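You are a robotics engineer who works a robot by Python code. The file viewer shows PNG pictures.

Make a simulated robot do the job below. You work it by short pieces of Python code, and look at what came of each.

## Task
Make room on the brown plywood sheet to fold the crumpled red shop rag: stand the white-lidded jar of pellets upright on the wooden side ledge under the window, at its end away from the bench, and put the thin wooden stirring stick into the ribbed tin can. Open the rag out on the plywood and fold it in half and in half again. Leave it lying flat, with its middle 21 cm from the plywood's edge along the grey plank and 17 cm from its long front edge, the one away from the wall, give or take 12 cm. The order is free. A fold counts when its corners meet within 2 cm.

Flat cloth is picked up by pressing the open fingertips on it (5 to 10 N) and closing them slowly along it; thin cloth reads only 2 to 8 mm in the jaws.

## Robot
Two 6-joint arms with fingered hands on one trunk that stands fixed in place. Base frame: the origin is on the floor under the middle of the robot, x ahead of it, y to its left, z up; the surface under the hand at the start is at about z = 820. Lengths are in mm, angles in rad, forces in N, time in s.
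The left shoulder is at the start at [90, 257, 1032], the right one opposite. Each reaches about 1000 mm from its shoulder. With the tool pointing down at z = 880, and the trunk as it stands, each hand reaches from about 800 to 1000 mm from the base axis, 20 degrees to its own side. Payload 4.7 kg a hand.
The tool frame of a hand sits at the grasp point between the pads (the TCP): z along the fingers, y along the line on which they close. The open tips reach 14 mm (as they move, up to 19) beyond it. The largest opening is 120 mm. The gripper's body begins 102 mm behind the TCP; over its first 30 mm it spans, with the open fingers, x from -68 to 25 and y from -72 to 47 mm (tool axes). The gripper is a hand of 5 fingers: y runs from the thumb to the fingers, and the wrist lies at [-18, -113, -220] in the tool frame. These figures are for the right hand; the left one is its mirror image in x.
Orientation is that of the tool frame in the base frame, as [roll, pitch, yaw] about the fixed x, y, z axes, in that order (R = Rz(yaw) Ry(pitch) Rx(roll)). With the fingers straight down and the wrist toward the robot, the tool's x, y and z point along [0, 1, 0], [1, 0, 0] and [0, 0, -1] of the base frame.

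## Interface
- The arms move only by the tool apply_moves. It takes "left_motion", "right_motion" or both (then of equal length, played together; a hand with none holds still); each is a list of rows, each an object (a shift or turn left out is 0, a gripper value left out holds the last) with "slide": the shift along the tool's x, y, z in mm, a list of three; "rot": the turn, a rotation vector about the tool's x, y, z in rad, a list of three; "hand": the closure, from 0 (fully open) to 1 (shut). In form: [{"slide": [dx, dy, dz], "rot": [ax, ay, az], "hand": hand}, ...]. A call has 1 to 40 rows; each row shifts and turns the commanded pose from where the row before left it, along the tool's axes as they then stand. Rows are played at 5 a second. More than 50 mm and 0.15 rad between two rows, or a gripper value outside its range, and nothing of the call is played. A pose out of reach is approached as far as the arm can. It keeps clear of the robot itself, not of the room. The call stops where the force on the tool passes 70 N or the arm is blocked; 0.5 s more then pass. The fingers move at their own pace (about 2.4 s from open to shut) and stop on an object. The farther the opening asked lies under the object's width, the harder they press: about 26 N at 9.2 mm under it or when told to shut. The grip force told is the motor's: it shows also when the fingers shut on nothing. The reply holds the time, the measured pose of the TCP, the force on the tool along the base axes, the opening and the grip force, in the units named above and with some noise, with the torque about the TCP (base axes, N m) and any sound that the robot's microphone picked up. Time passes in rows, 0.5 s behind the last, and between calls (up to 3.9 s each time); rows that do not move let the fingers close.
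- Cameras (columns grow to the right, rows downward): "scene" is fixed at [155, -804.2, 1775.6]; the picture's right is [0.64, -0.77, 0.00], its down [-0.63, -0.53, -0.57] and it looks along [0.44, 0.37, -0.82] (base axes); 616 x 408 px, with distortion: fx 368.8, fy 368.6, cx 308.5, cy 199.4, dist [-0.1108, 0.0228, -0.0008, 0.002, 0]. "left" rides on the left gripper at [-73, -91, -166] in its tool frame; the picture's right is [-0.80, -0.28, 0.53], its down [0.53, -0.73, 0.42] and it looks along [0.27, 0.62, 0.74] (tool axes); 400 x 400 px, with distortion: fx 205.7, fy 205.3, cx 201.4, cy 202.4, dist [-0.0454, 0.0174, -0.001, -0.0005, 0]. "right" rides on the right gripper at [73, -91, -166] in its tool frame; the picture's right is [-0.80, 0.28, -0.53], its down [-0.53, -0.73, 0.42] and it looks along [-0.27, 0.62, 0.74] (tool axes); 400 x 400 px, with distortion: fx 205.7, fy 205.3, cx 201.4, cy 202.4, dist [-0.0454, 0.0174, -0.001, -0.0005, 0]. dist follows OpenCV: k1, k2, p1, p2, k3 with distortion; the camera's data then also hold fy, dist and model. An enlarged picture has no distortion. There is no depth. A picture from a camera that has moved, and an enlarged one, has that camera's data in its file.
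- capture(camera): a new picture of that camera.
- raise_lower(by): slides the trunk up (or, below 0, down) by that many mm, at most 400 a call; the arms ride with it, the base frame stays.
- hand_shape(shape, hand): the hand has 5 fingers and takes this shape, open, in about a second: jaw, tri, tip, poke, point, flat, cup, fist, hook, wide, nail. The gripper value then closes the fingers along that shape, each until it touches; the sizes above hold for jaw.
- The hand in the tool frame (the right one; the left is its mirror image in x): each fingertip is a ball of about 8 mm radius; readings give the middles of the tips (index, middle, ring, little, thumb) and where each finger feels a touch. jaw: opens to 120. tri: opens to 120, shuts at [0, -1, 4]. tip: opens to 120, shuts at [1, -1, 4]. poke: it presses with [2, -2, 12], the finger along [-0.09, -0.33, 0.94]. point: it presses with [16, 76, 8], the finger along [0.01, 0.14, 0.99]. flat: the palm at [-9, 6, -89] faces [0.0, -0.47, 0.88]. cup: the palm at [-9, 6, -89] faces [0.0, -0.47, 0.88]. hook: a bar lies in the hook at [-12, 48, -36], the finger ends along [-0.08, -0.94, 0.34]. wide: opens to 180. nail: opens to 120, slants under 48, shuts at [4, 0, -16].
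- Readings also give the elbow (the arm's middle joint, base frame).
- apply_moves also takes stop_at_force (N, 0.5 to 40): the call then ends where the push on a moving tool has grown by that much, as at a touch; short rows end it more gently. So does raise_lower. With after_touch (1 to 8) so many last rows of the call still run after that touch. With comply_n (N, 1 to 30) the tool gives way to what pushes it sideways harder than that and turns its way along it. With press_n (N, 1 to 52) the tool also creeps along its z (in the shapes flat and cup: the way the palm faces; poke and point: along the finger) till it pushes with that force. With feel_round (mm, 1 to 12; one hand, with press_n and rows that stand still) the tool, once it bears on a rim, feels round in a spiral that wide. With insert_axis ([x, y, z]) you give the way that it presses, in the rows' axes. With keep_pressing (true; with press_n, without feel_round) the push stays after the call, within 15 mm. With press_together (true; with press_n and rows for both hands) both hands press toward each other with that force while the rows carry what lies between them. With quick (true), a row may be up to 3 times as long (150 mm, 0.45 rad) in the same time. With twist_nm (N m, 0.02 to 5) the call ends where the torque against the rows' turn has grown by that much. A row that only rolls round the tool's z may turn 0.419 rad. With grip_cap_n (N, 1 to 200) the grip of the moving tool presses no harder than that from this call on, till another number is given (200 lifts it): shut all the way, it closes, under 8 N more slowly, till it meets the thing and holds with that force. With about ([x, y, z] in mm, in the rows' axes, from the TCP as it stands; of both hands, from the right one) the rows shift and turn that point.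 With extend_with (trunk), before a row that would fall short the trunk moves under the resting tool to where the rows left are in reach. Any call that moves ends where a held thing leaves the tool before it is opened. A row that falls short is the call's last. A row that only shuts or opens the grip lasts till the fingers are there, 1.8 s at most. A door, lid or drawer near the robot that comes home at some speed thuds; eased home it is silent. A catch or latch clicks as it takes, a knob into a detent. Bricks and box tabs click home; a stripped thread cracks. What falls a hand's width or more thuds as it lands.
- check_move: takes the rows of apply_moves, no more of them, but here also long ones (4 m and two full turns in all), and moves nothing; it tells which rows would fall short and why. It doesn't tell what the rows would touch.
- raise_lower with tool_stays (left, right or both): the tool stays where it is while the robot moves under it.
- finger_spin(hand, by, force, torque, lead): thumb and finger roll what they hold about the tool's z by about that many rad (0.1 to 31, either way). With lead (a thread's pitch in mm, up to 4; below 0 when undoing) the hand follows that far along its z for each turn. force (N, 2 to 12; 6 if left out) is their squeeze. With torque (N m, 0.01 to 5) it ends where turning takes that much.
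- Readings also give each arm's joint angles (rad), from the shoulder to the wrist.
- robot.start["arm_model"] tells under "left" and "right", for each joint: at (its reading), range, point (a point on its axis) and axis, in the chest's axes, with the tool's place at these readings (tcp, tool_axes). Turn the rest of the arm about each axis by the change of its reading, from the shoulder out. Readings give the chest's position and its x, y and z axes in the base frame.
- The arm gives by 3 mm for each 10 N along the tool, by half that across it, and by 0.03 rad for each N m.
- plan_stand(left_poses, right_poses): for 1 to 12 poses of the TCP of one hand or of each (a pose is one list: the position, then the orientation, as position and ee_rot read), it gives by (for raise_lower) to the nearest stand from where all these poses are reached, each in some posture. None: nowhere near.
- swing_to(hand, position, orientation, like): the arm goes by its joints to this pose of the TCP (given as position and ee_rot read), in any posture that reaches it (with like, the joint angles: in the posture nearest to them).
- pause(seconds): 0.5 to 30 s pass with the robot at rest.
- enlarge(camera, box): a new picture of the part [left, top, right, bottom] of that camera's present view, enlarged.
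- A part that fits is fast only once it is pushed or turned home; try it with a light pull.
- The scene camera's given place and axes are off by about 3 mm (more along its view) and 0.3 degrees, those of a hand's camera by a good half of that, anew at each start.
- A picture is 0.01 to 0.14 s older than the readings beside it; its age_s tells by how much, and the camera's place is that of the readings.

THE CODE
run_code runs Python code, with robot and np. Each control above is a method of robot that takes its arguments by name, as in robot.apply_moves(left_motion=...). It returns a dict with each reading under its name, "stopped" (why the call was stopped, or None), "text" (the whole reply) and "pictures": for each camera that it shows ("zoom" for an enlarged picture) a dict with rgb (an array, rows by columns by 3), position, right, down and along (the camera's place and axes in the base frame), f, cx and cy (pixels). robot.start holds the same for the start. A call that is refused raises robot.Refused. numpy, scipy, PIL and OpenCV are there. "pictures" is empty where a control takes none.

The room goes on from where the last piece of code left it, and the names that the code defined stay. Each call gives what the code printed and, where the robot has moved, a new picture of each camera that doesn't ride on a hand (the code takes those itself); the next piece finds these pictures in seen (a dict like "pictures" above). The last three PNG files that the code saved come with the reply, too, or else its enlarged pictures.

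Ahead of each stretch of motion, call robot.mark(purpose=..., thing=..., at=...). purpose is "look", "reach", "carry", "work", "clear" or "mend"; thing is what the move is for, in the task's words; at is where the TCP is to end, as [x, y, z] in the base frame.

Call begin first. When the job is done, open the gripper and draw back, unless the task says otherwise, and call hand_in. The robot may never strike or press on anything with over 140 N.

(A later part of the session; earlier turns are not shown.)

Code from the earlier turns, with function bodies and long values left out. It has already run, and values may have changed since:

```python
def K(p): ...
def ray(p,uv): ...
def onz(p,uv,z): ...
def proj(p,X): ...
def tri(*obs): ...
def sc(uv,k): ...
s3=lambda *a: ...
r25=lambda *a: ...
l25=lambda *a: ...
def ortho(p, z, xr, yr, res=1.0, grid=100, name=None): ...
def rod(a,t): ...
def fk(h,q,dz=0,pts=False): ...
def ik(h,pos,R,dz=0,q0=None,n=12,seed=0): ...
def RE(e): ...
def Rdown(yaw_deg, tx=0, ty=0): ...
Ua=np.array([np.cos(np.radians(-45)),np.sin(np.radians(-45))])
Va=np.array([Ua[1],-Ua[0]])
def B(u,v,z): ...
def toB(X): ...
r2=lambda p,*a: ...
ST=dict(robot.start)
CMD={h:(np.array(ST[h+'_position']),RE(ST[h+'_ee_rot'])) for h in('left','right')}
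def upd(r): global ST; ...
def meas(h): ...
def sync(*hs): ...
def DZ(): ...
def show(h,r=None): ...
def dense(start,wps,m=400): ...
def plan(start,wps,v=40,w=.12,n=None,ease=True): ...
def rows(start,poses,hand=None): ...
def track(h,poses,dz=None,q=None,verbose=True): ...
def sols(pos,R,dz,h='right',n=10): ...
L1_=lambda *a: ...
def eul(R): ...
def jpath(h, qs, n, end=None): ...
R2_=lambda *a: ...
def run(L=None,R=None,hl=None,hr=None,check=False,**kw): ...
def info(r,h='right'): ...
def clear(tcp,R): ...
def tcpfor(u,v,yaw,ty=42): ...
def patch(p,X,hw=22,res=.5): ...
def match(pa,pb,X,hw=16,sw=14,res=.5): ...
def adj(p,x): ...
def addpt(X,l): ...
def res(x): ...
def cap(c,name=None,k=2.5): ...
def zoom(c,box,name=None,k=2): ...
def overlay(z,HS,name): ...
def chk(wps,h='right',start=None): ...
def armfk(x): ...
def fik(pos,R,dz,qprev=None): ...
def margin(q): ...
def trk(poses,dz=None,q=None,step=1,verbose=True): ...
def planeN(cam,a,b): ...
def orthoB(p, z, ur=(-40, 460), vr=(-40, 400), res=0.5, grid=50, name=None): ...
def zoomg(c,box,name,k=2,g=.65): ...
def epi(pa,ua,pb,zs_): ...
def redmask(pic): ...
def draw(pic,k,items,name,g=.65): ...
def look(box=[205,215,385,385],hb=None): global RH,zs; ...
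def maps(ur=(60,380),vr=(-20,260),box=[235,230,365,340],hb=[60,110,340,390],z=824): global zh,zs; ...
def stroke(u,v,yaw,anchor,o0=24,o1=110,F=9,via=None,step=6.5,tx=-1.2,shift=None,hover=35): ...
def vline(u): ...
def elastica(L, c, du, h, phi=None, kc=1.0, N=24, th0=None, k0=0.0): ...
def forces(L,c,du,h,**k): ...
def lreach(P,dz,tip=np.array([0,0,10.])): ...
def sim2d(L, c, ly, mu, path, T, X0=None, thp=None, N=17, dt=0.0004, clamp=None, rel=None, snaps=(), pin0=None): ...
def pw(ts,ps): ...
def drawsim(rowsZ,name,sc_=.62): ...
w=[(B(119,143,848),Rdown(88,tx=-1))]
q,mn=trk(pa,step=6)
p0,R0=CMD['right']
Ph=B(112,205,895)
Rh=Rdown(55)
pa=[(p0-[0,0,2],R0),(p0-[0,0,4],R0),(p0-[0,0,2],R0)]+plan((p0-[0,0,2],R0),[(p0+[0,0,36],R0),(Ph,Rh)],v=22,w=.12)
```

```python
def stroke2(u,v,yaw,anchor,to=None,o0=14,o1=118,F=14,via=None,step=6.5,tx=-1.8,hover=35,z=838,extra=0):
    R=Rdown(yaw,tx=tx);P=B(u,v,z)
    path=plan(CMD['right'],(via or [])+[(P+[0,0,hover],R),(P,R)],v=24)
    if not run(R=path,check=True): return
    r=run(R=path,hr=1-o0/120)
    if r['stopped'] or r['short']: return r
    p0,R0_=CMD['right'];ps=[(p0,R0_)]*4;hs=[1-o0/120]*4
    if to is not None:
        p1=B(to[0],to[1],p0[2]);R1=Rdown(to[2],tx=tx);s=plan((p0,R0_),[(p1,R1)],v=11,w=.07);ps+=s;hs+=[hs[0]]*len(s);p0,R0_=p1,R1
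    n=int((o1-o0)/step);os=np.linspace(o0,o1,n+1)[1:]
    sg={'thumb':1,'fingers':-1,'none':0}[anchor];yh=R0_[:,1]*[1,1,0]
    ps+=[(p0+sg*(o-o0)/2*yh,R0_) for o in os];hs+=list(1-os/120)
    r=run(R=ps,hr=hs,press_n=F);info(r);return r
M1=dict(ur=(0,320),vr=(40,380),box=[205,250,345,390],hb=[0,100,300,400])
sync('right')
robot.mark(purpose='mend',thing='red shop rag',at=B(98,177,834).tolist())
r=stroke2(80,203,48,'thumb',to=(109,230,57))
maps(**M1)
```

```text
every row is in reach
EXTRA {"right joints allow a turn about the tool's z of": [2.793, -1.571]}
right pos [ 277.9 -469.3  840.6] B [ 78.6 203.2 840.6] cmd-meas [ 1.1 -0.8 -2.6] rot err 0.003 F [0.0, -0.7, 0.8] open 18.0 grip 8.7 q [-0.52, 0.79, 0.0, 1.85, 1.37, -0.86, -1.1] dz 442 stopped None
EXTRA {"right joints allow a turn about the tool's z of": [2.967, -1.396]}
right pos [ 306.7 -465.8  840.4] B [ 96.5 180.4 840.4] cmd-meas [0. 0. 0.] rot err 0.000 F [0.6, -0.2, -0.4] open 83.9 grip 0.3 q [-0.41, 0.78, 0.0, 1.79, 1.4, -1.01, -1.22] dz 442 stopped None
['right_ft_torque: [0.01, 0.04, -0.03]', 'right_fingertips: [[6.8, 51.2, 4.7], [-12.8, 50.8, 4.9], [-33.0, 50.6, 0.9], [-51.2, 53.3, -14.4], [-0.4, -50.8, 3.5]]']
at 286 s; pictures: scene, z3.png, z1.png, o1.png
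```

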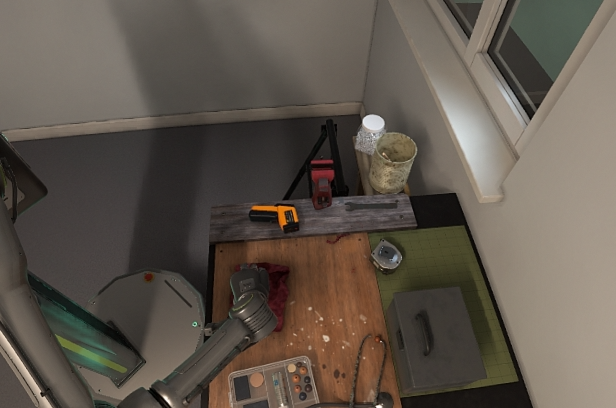

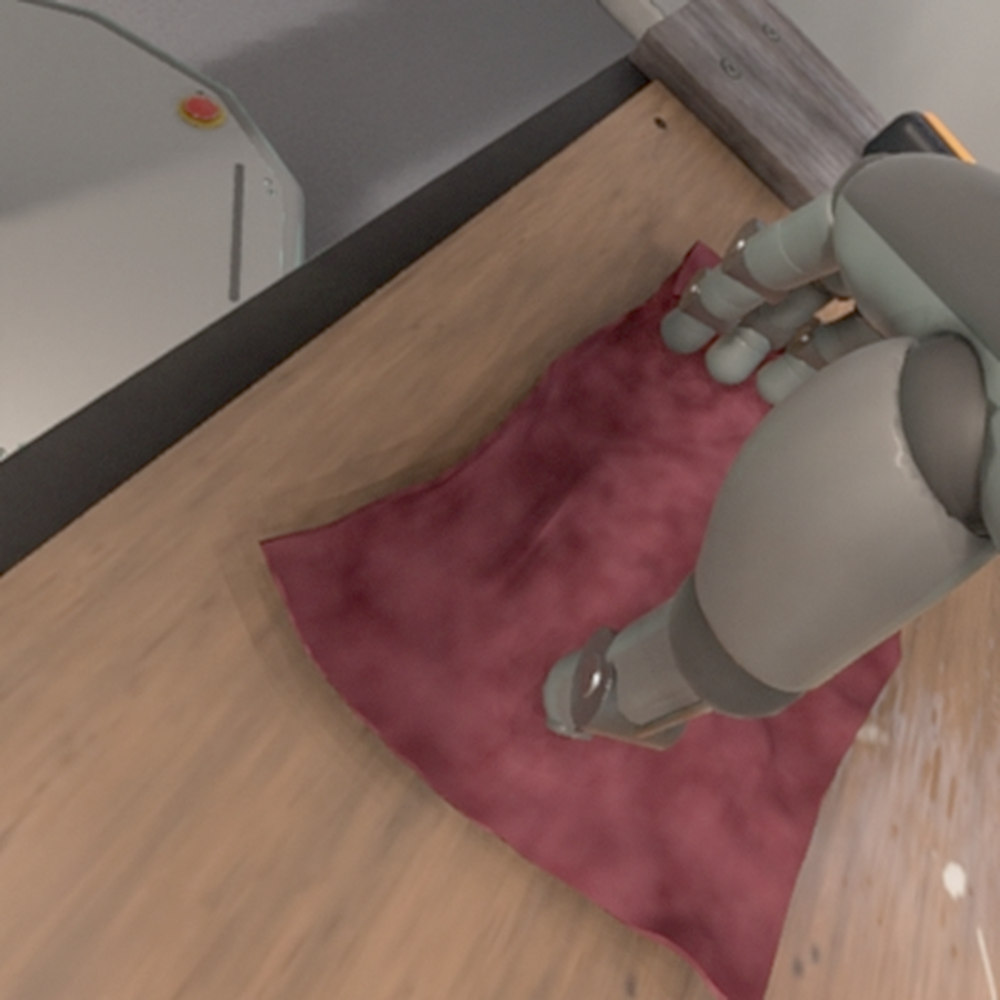

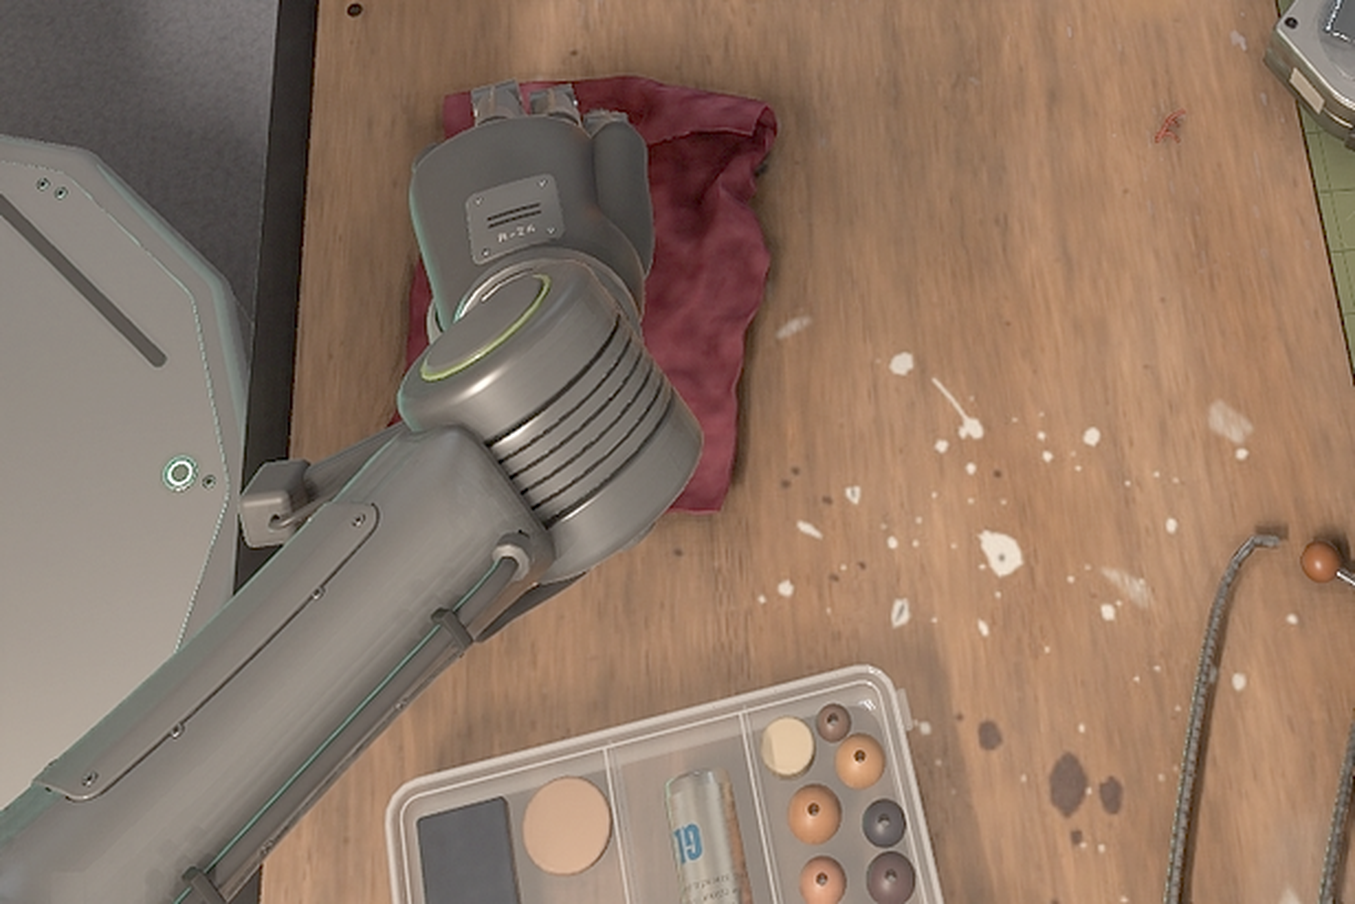

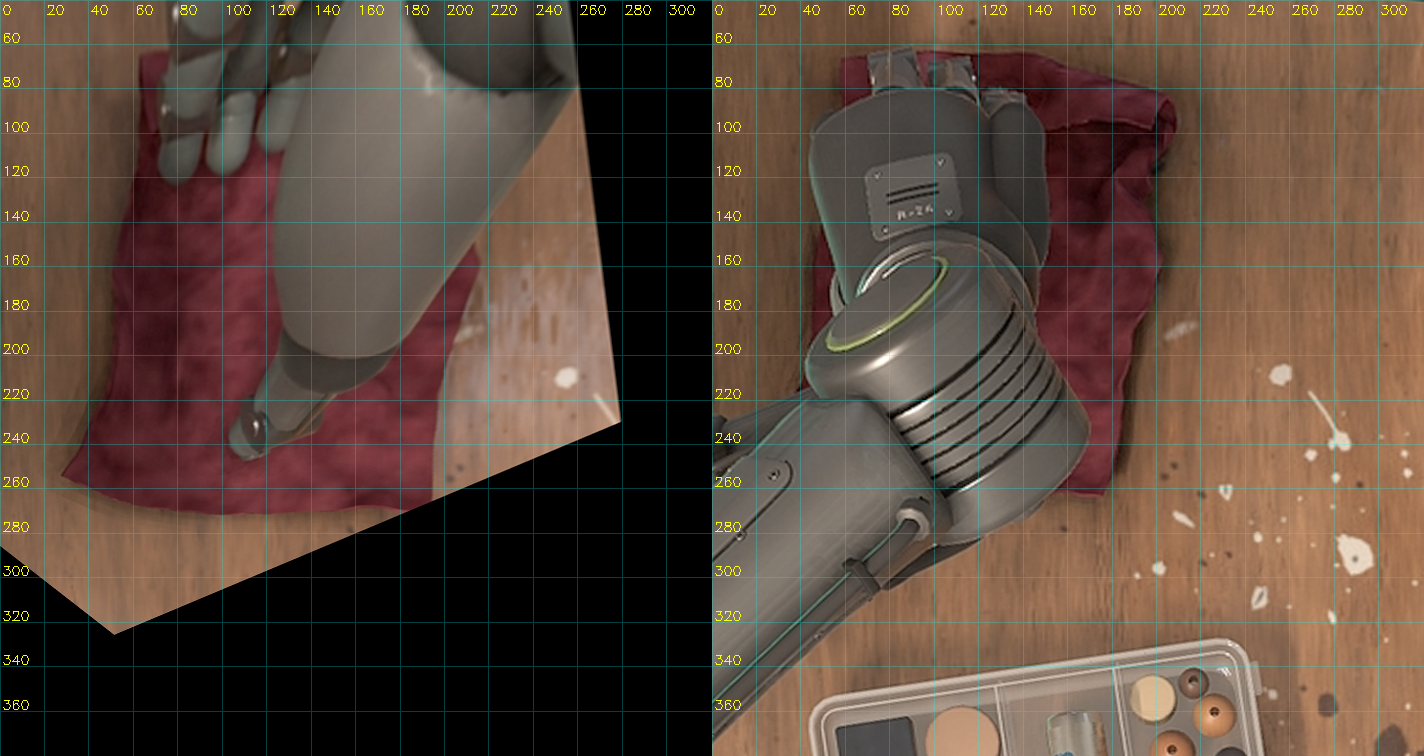

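```python
def stroke2(u,v,yaw,anchor,to=None,o0=20,o1=118,F=14,via=None,step=6.5,tx=-1.8,hover=35,z=837,v_=22,hold=0):
    R=Rdown(yaw,tx=tx);P=B(u,v,z)
    path=plan(CMD['right'],(via or [])+[(P+[0,0,hover],R),(P,R)],v=v_)
    if not run(R=path,check=True): return
    oc=ST['right_opening'];need=int(np.ceil(abs(oc-o0)/9.5))+hold+1
    if len(path)<need: path=plan(CMD['right'],(via or [])+[(P+[0,0,hover],R),(P,R)],n=need)
    r=run(R=path,hr=[1-oc/120]*hold+[1-o0/120]*(len(path)-hold))
    if r['stopped'] or r['short'] or abs(ST['right_opening']-o0)>3: print('not ready');return r
    p0,R0_=CMD['right'];ps=[(p0,R0_)]*4;hs=[1-o0/120]*4
    if to is not None:
        p1=B(to[0],to[1],p0[2]);R1=Rdown(to[2],tx=tx);s=plan((p0,R0_),[(p1,R1)],v=11,w=.07);ps+=s;hs+=[hs[0]]*len(s);p0,R0_=p1,R1
    n=int((o1-o0)/step);os=np.linspace(o0,o1,n+1)[1:]
    sg={'thumb':1,'fingers':-1,'none':0}[anchor];yh=R0_[:,1]*[1,1,0]
    ps+=[(p0+sg*(o-o0)/2*yh,R0_) for o in os];hs+=list(1-os/120)
    r=run(R=ps,hr=hs,press_n=F);info(r);return r
p0,R0=CMD['right']
robot.mark(purpose='mend',thing='red shop rag',at=B(114,152,834).tolist())
r=stroke2(118,138,38,'thumb',to=(121,202,52),via=[(p0+[0,0,25],R0)],hover=25,hold=1,F=15)
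maps(**M1)
```

```text
every row is in reach
EXTRA {"right joints allow a turn about the tool's z of": [2.618, -1.571]}
right pos [ 351.8 -451.1  838.6] B [118.  138.1 838.6] cmd-meas [ 0.1  0.1 -1.6] rot err 0.004 F [-0.2, 0.0, -0.1] open 19.4 grip 0.1 q [-0.38, 0.7, 0.0, 1.84, 1.14, -0.89, -0.81] dz 441 stopped None
EXTRA {"right joints allow a turn about the tool's z of": [2.793, -1.396]}
right pos [ 338.5 -459.   838.1] B [114.2 153.1 838.1] cmd-meas [0. 0. 0.] rot err 0.000 F [0.1, 0.5, 0.3] open 108.9 grip 0.1 q [-0.35, 0.74, 0.0, 1.78, 1.32, -1.0, -1.11] dz 441 stopped None
['right_ft_torque: [0.0, 0.01, 0.01]', 'right_fingertips: [[6.4, 62.6, 4.5], [-12.9, 61.6, 4.1], [-33.4, 62.3, 0.4], [-51.4, 60.4, -19.6], [0.2, -63.3, 3.8]]']
at 295 s; pictures: scene, z3.png, z1.png, o1.png
```

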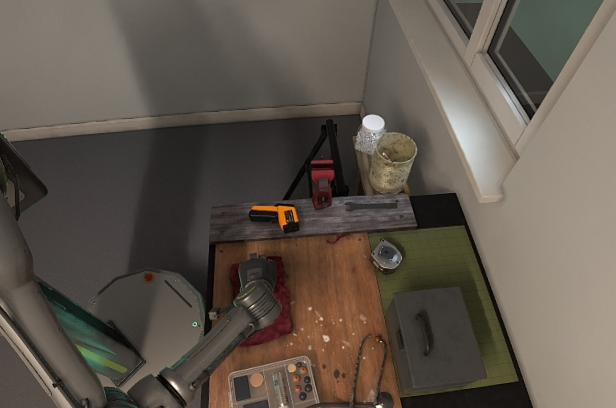

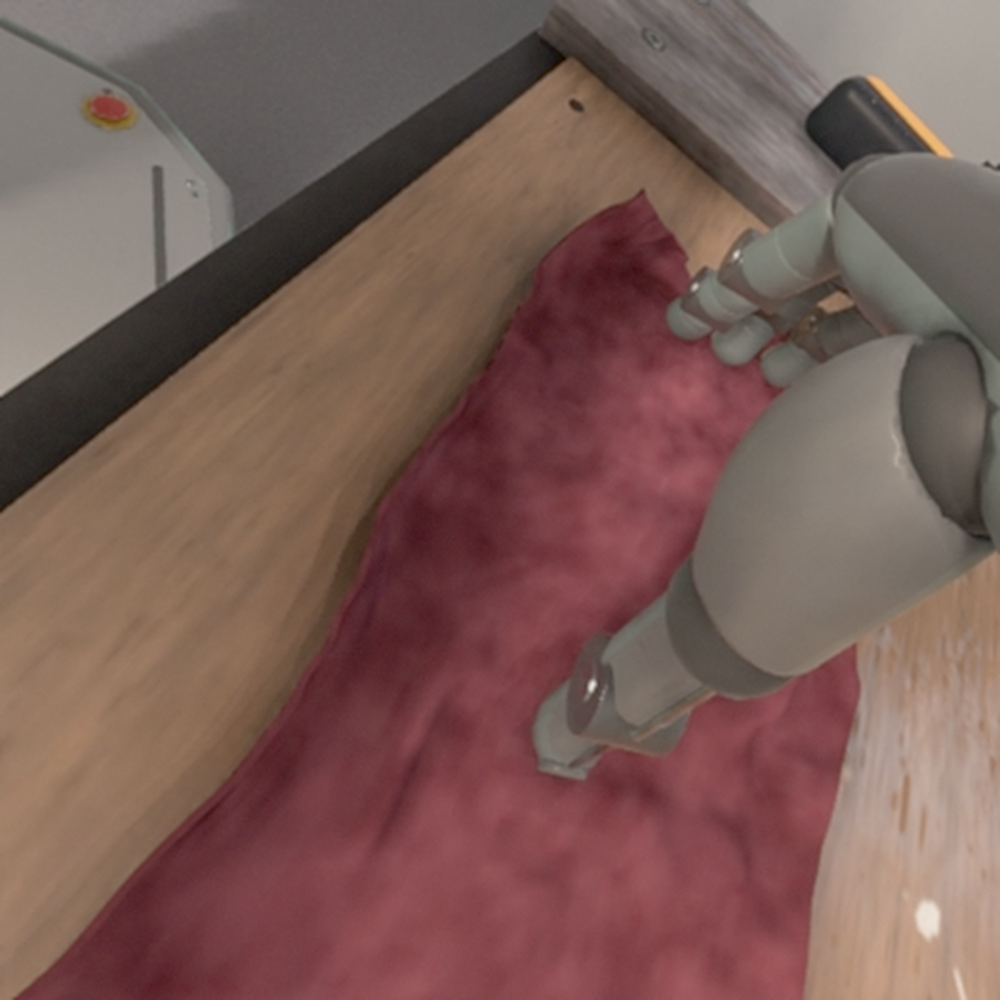

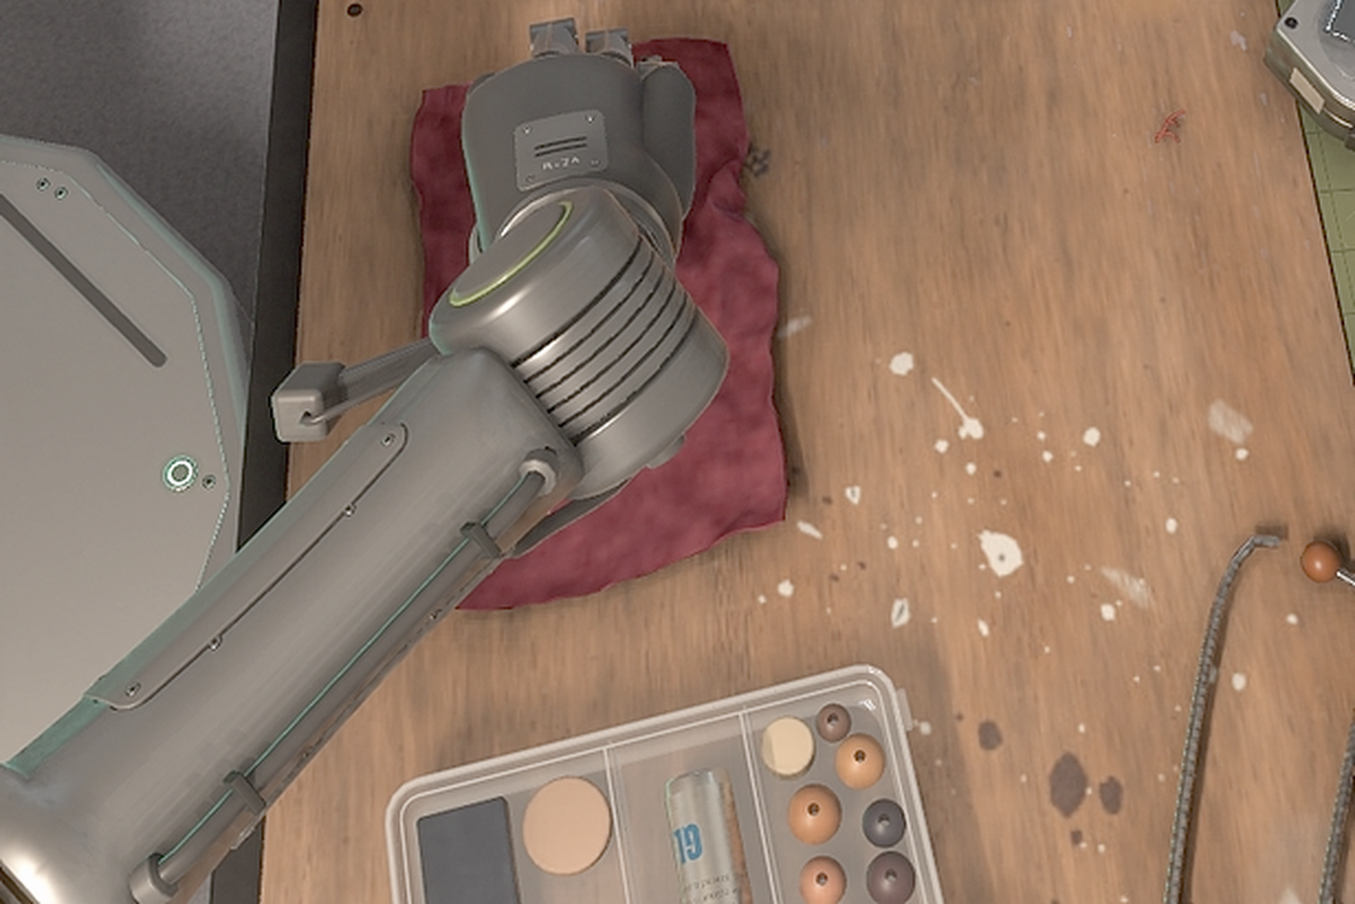

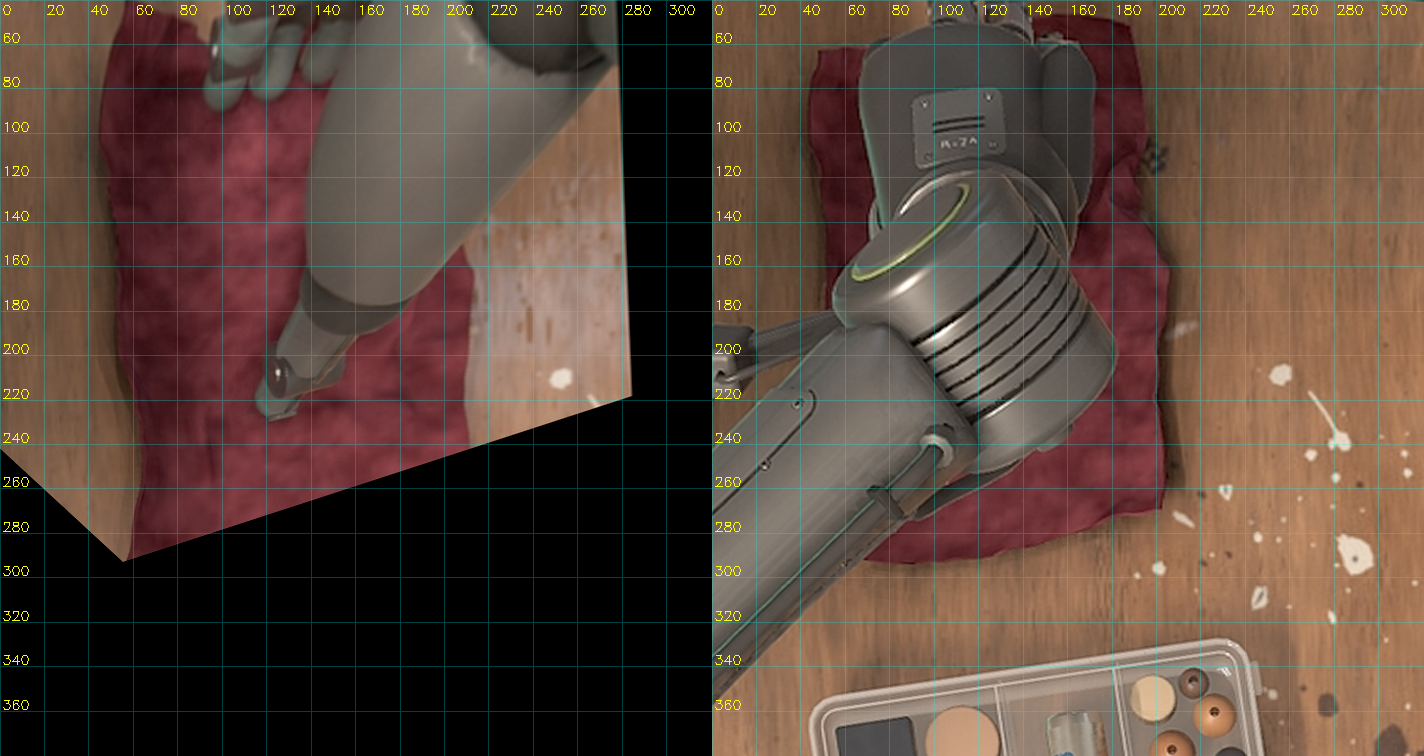

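```python
p0,R0=CMD['right']
Ph=B(116,100,893);Rh=Rdown(51)
pa=plan(CMD['right'],[(p0+[0,0,35],R0),(Ph,Rh)],v=22,w=.12)
if run(R=pa,check=True):
    robot.mark(purpose='reach',thing='red shop rag',at=Ph.tolist())
    r=run(R=pa,hr=0)
    r=upd(robot.hand_shape(shape='tip',hand='right'));sync('right')
    M1=dict(ur=(0,320),vr=(0,380),box=[205,235,350,385],hb=[0,100,300,400]);maps(**M1)
```

```text
every row is in reach
EXTRA {"right joints allow a turn about the tool's z of": [2.618, -1.222]}
right pos [ 376.9 -422.8  892.9] B [115.8 100.3 892.9] cmd-meas [0.4 0.1 0.1] rot err 0.005 F [0.4, 0.1, 0.8] open 116.7 grip 0.1 q [-0.27, 0.74, 0.0, 1.94, 1.18, -1.11, -0.83] dz 441 stopped None
at 298 s; pictures: scene, z3.png, z1.png, o1.png
```

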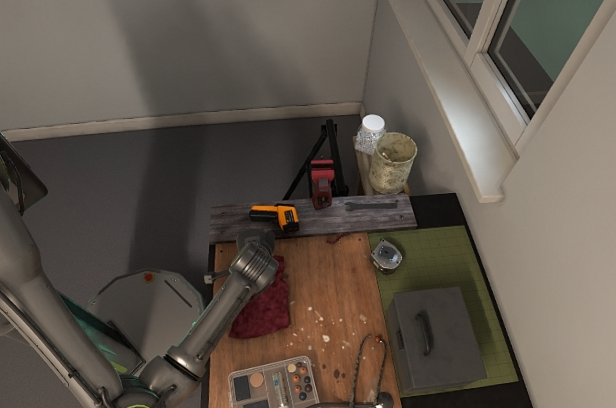

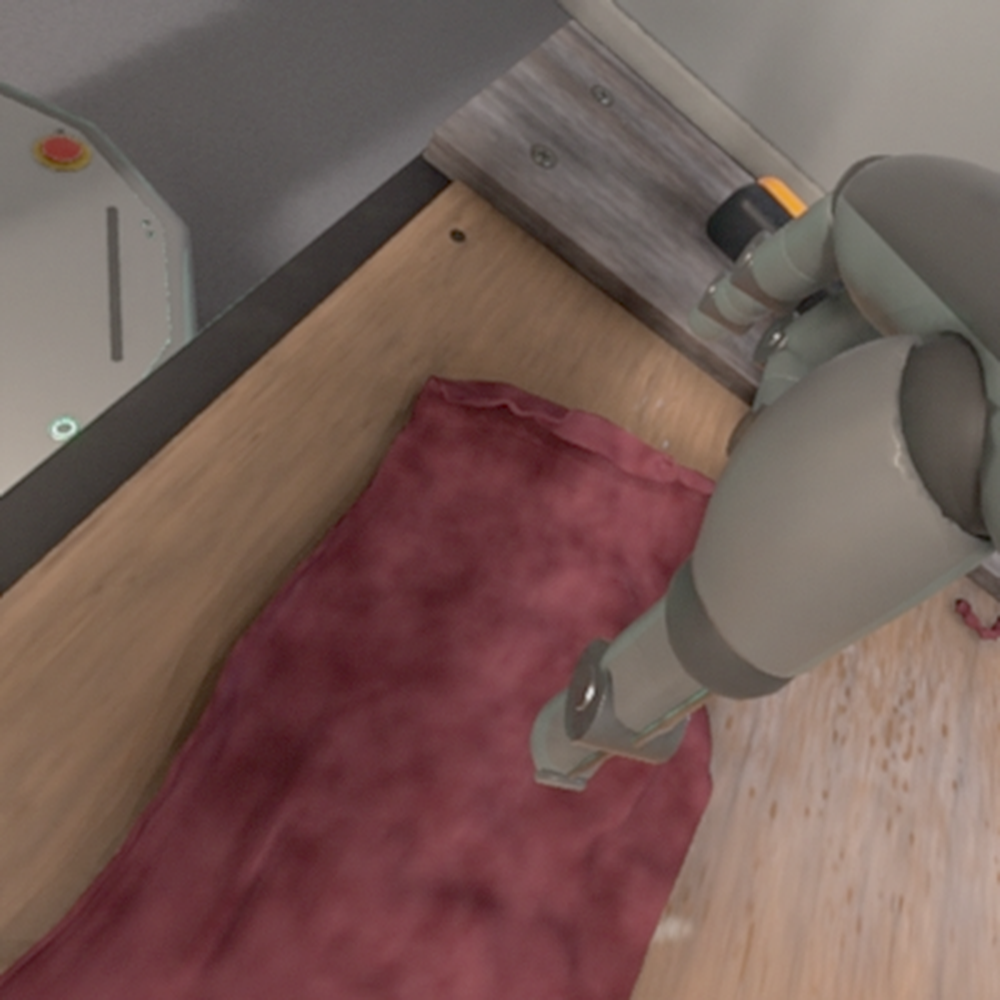

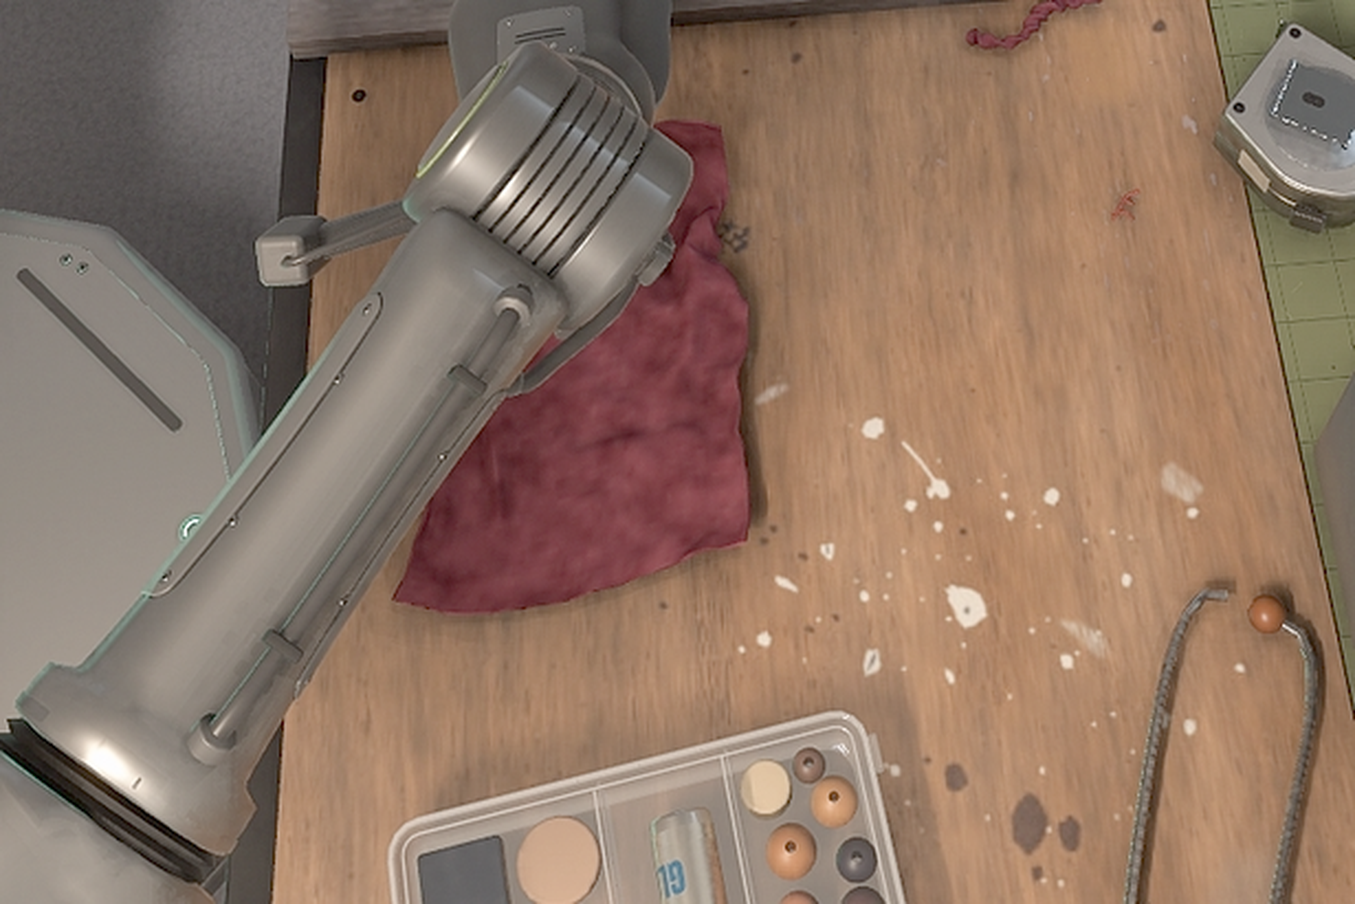

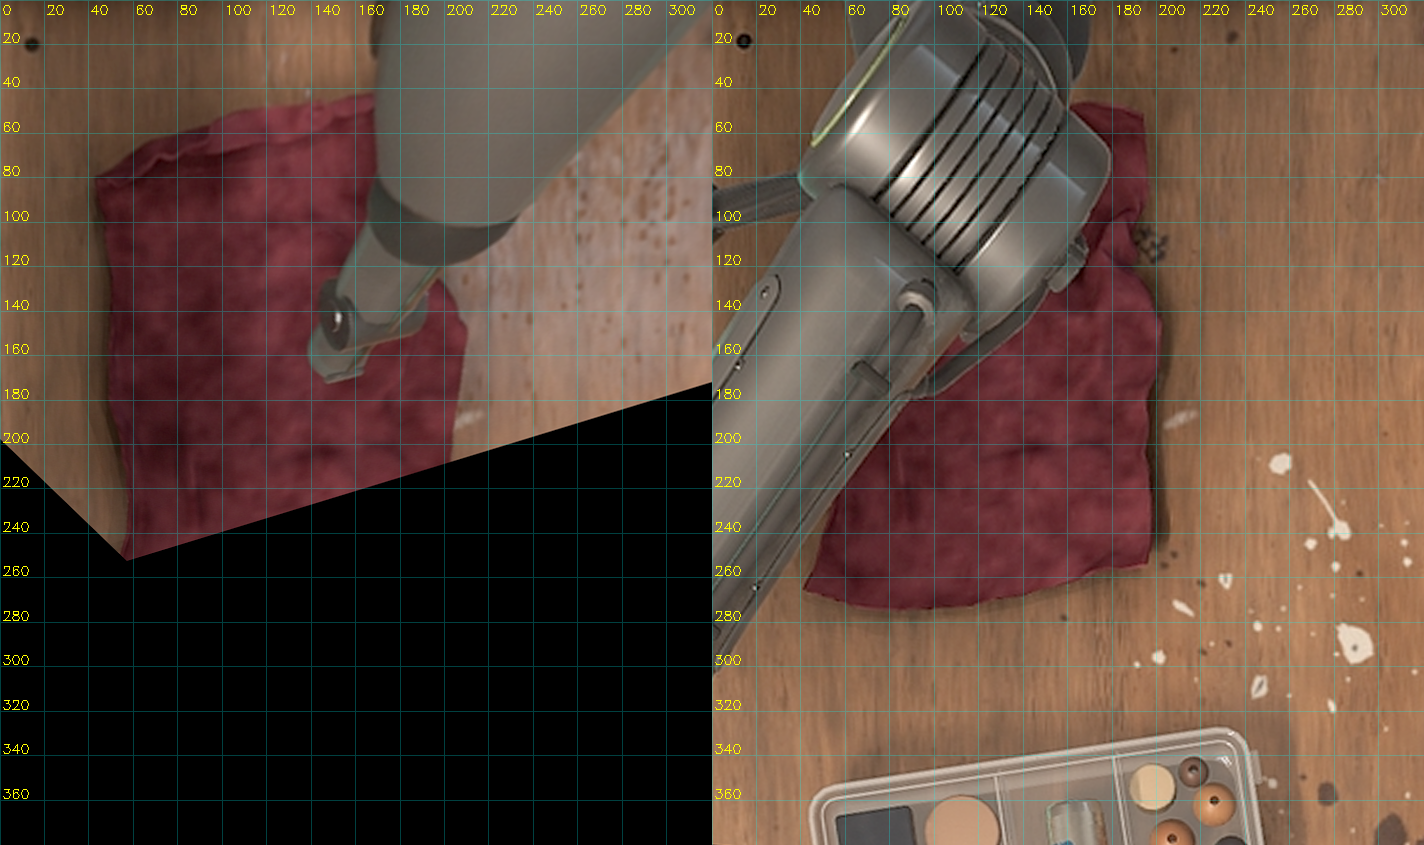

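```python
zf=zoomg('right',[115,195,225,305],'z3.png',2.5,.55)
zf2=zoomg('scene',[262,245,297,285],'z1.png',2,.55)
```

```text
at 298 s; pictures: z3.png, z1.png
```

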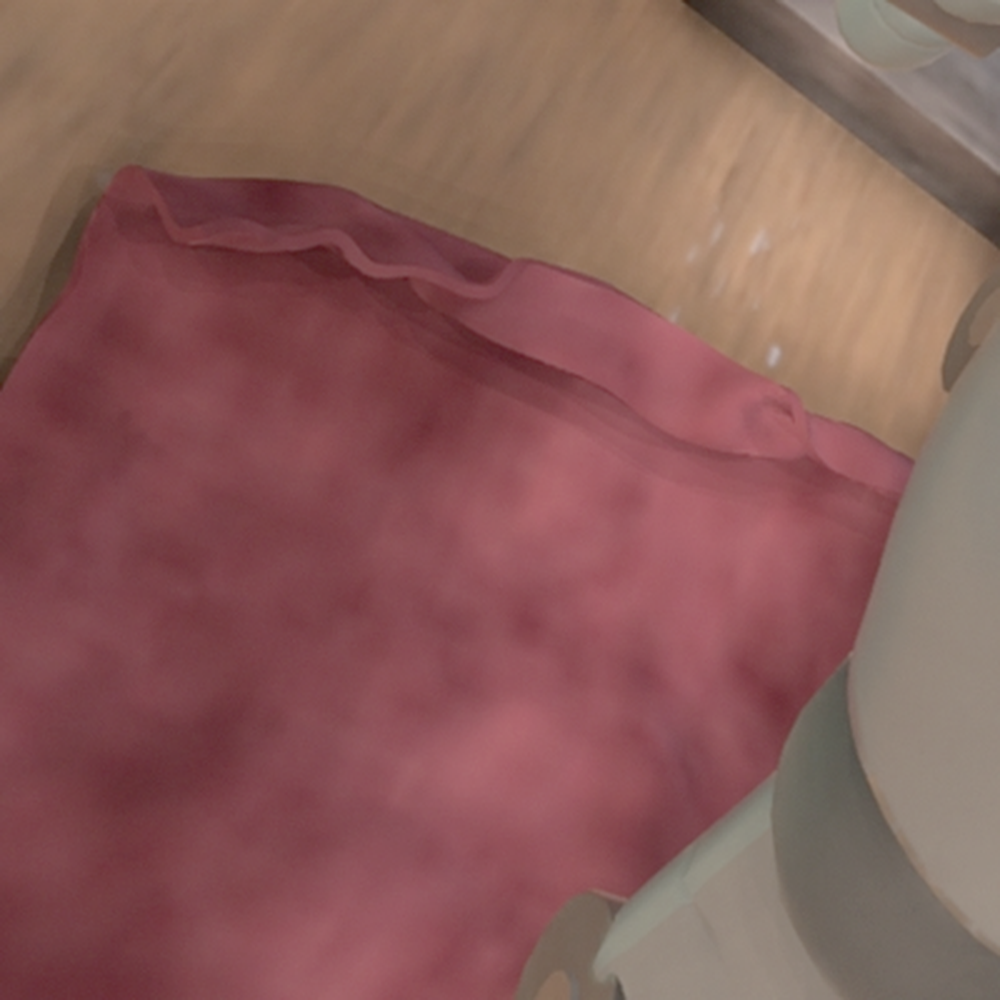

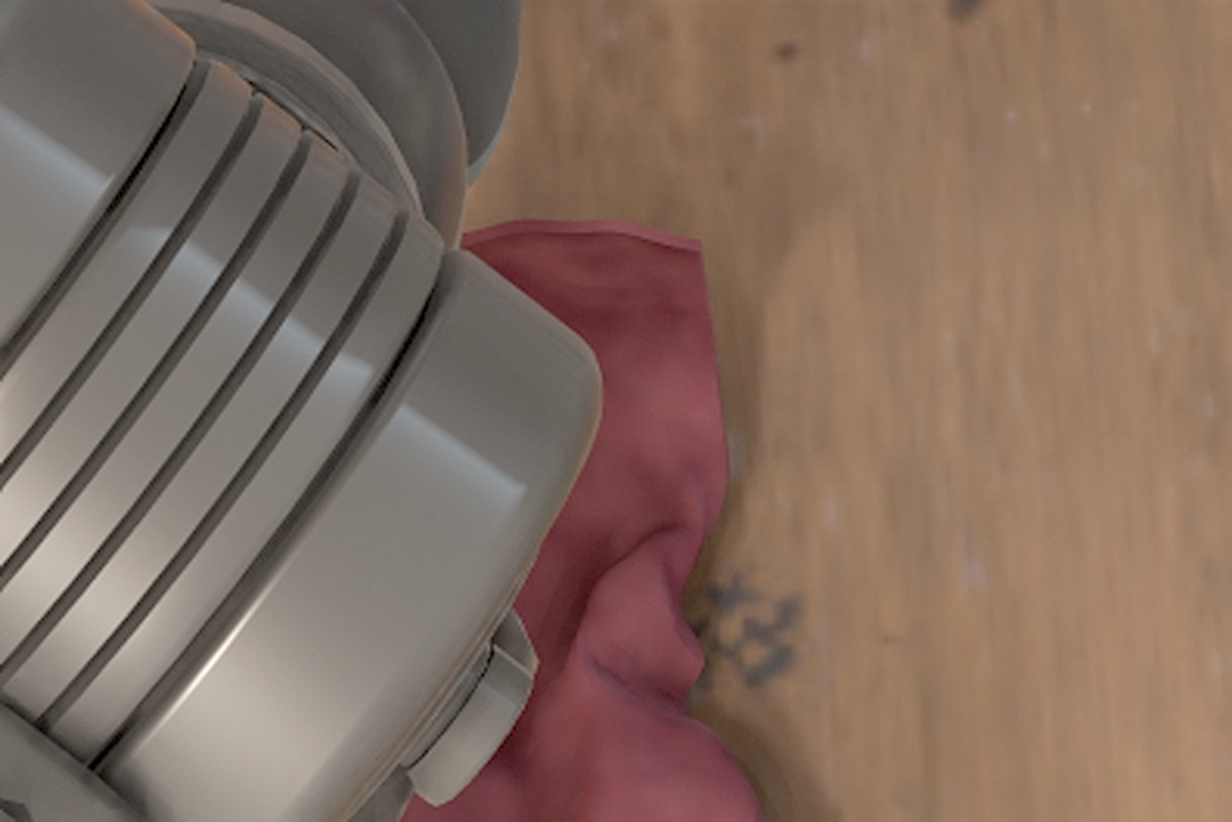

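```python
def stroke3(u,v,yaw,anchor,shift=None,o0=20,o1=90,F=15,via=None,step=6.,tx=-1.8,hover=28,z=837,v_=22,hold=0):
    R=Rdown(yaw,tx=tx);P=B(u,v,z);W=(via or [])+[(P+[0,0,hover],R),(P,R)]
    path=plan(CMD['right'],W,v=v_)
    if not run(R=path,check=True): return
    oc=ST['right_opening'];need=int(np.ceil(abs(oc-o0)/9.5))+hold+1
    if len(path)<need: path=plan(CMD['right'],W,n=need)
    r=run(R=path,hr=[float(np.clip(1-oc/120,0,1))]*hold+[1-o0/120]*(len(path)-hold))
    if r['stopped'] or r['short'] or abs(ST['right_opening']-o0)>4: print('not ready');return r
    p0,R0_=CMD['right'];ps=[(p0,R0_)]*4;hs=[1-o0/120]*4
    if shift is not None:
        d=np.r_[shift[0]*Ua+shift[1]*Va,0];s=[(p,R0_) for p,_ in plan((p0,R0_),[(p0+d,R0_)],v=12)];ps+=s;hs+=[hs[0]]*len(s);p0=p0+d
    n=int((o1-o0)/step);os=np.linspace(o0,o1,n+1)[1:]
    sg={'thumb':1,'fingers':-1,'none':0}[anchor];yh=R0_[:,1]*[1,1,0]
    ps+=[(p0+sg*(o-o0)/2*yh,R0_) for o in os];hs+=list(1-os/120)
    r=run(R=ps,hr=hs,press_n=F);info(r);return r
r=upd(robot.hand_shape(shape='jaw',hand='right'))
robot.mark(purpose='mend',thing='red shop rag',at=B(90,140,834).tolist())
r=stroke3(76,108,58,'thumb',shift=(22,64),o1=88)
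maps(**M1)
```

```text
every row is in reach
EXTRA {"right joints allow a turn about the tool's z of": [2.967, -1.222]}
right pos [ 344.2 -398.8  835.9] B [ 75.7 106.5 835.9] cmd-meas [-0.8 -1.3  1.1] rot err 0.009 F [0.2, -0.6, 1.7] open 20.1 grip 0.0 q [-0.31, 0.62, 0.0, 1.85, 1.19, -1.14, -1.09] dz 441 stopped None
EXTRA {'right_touch': [None, [-10.9, 55.4, 13.9], None, None, None], "right joints allow a turn about the tool's z of": [2.967, -1.222]}
right pos [ 330.3 -434.   833.3] B [ 90.7 141.2 833.3] cmd-meas [0. 0. 0.] rot err 0.000 F [-2.1, -5.2, 16.2] open 91.6 grip 0.0 q [-0.34, 0.69, 0.0, 1.8, 1.27, -1.1, -1.15] dz 441 stopped None
['right_ft_torque: [-0.53, 0.24, 0.0]', 'right_fingertips: [[6.5, 52.6, 5.1], [-13.3, 55.1, 4.5], [-32.1, 52.8, 0.6], [-51.0, 55.1, -15.9], [0.2, -60.4, 2.6]]', 'right_touch: [-, [-10.9, 55.4, 13.9], -, -, -]']
at 307 s; pictures: scene, z3.png, z1.png, o1.png
```

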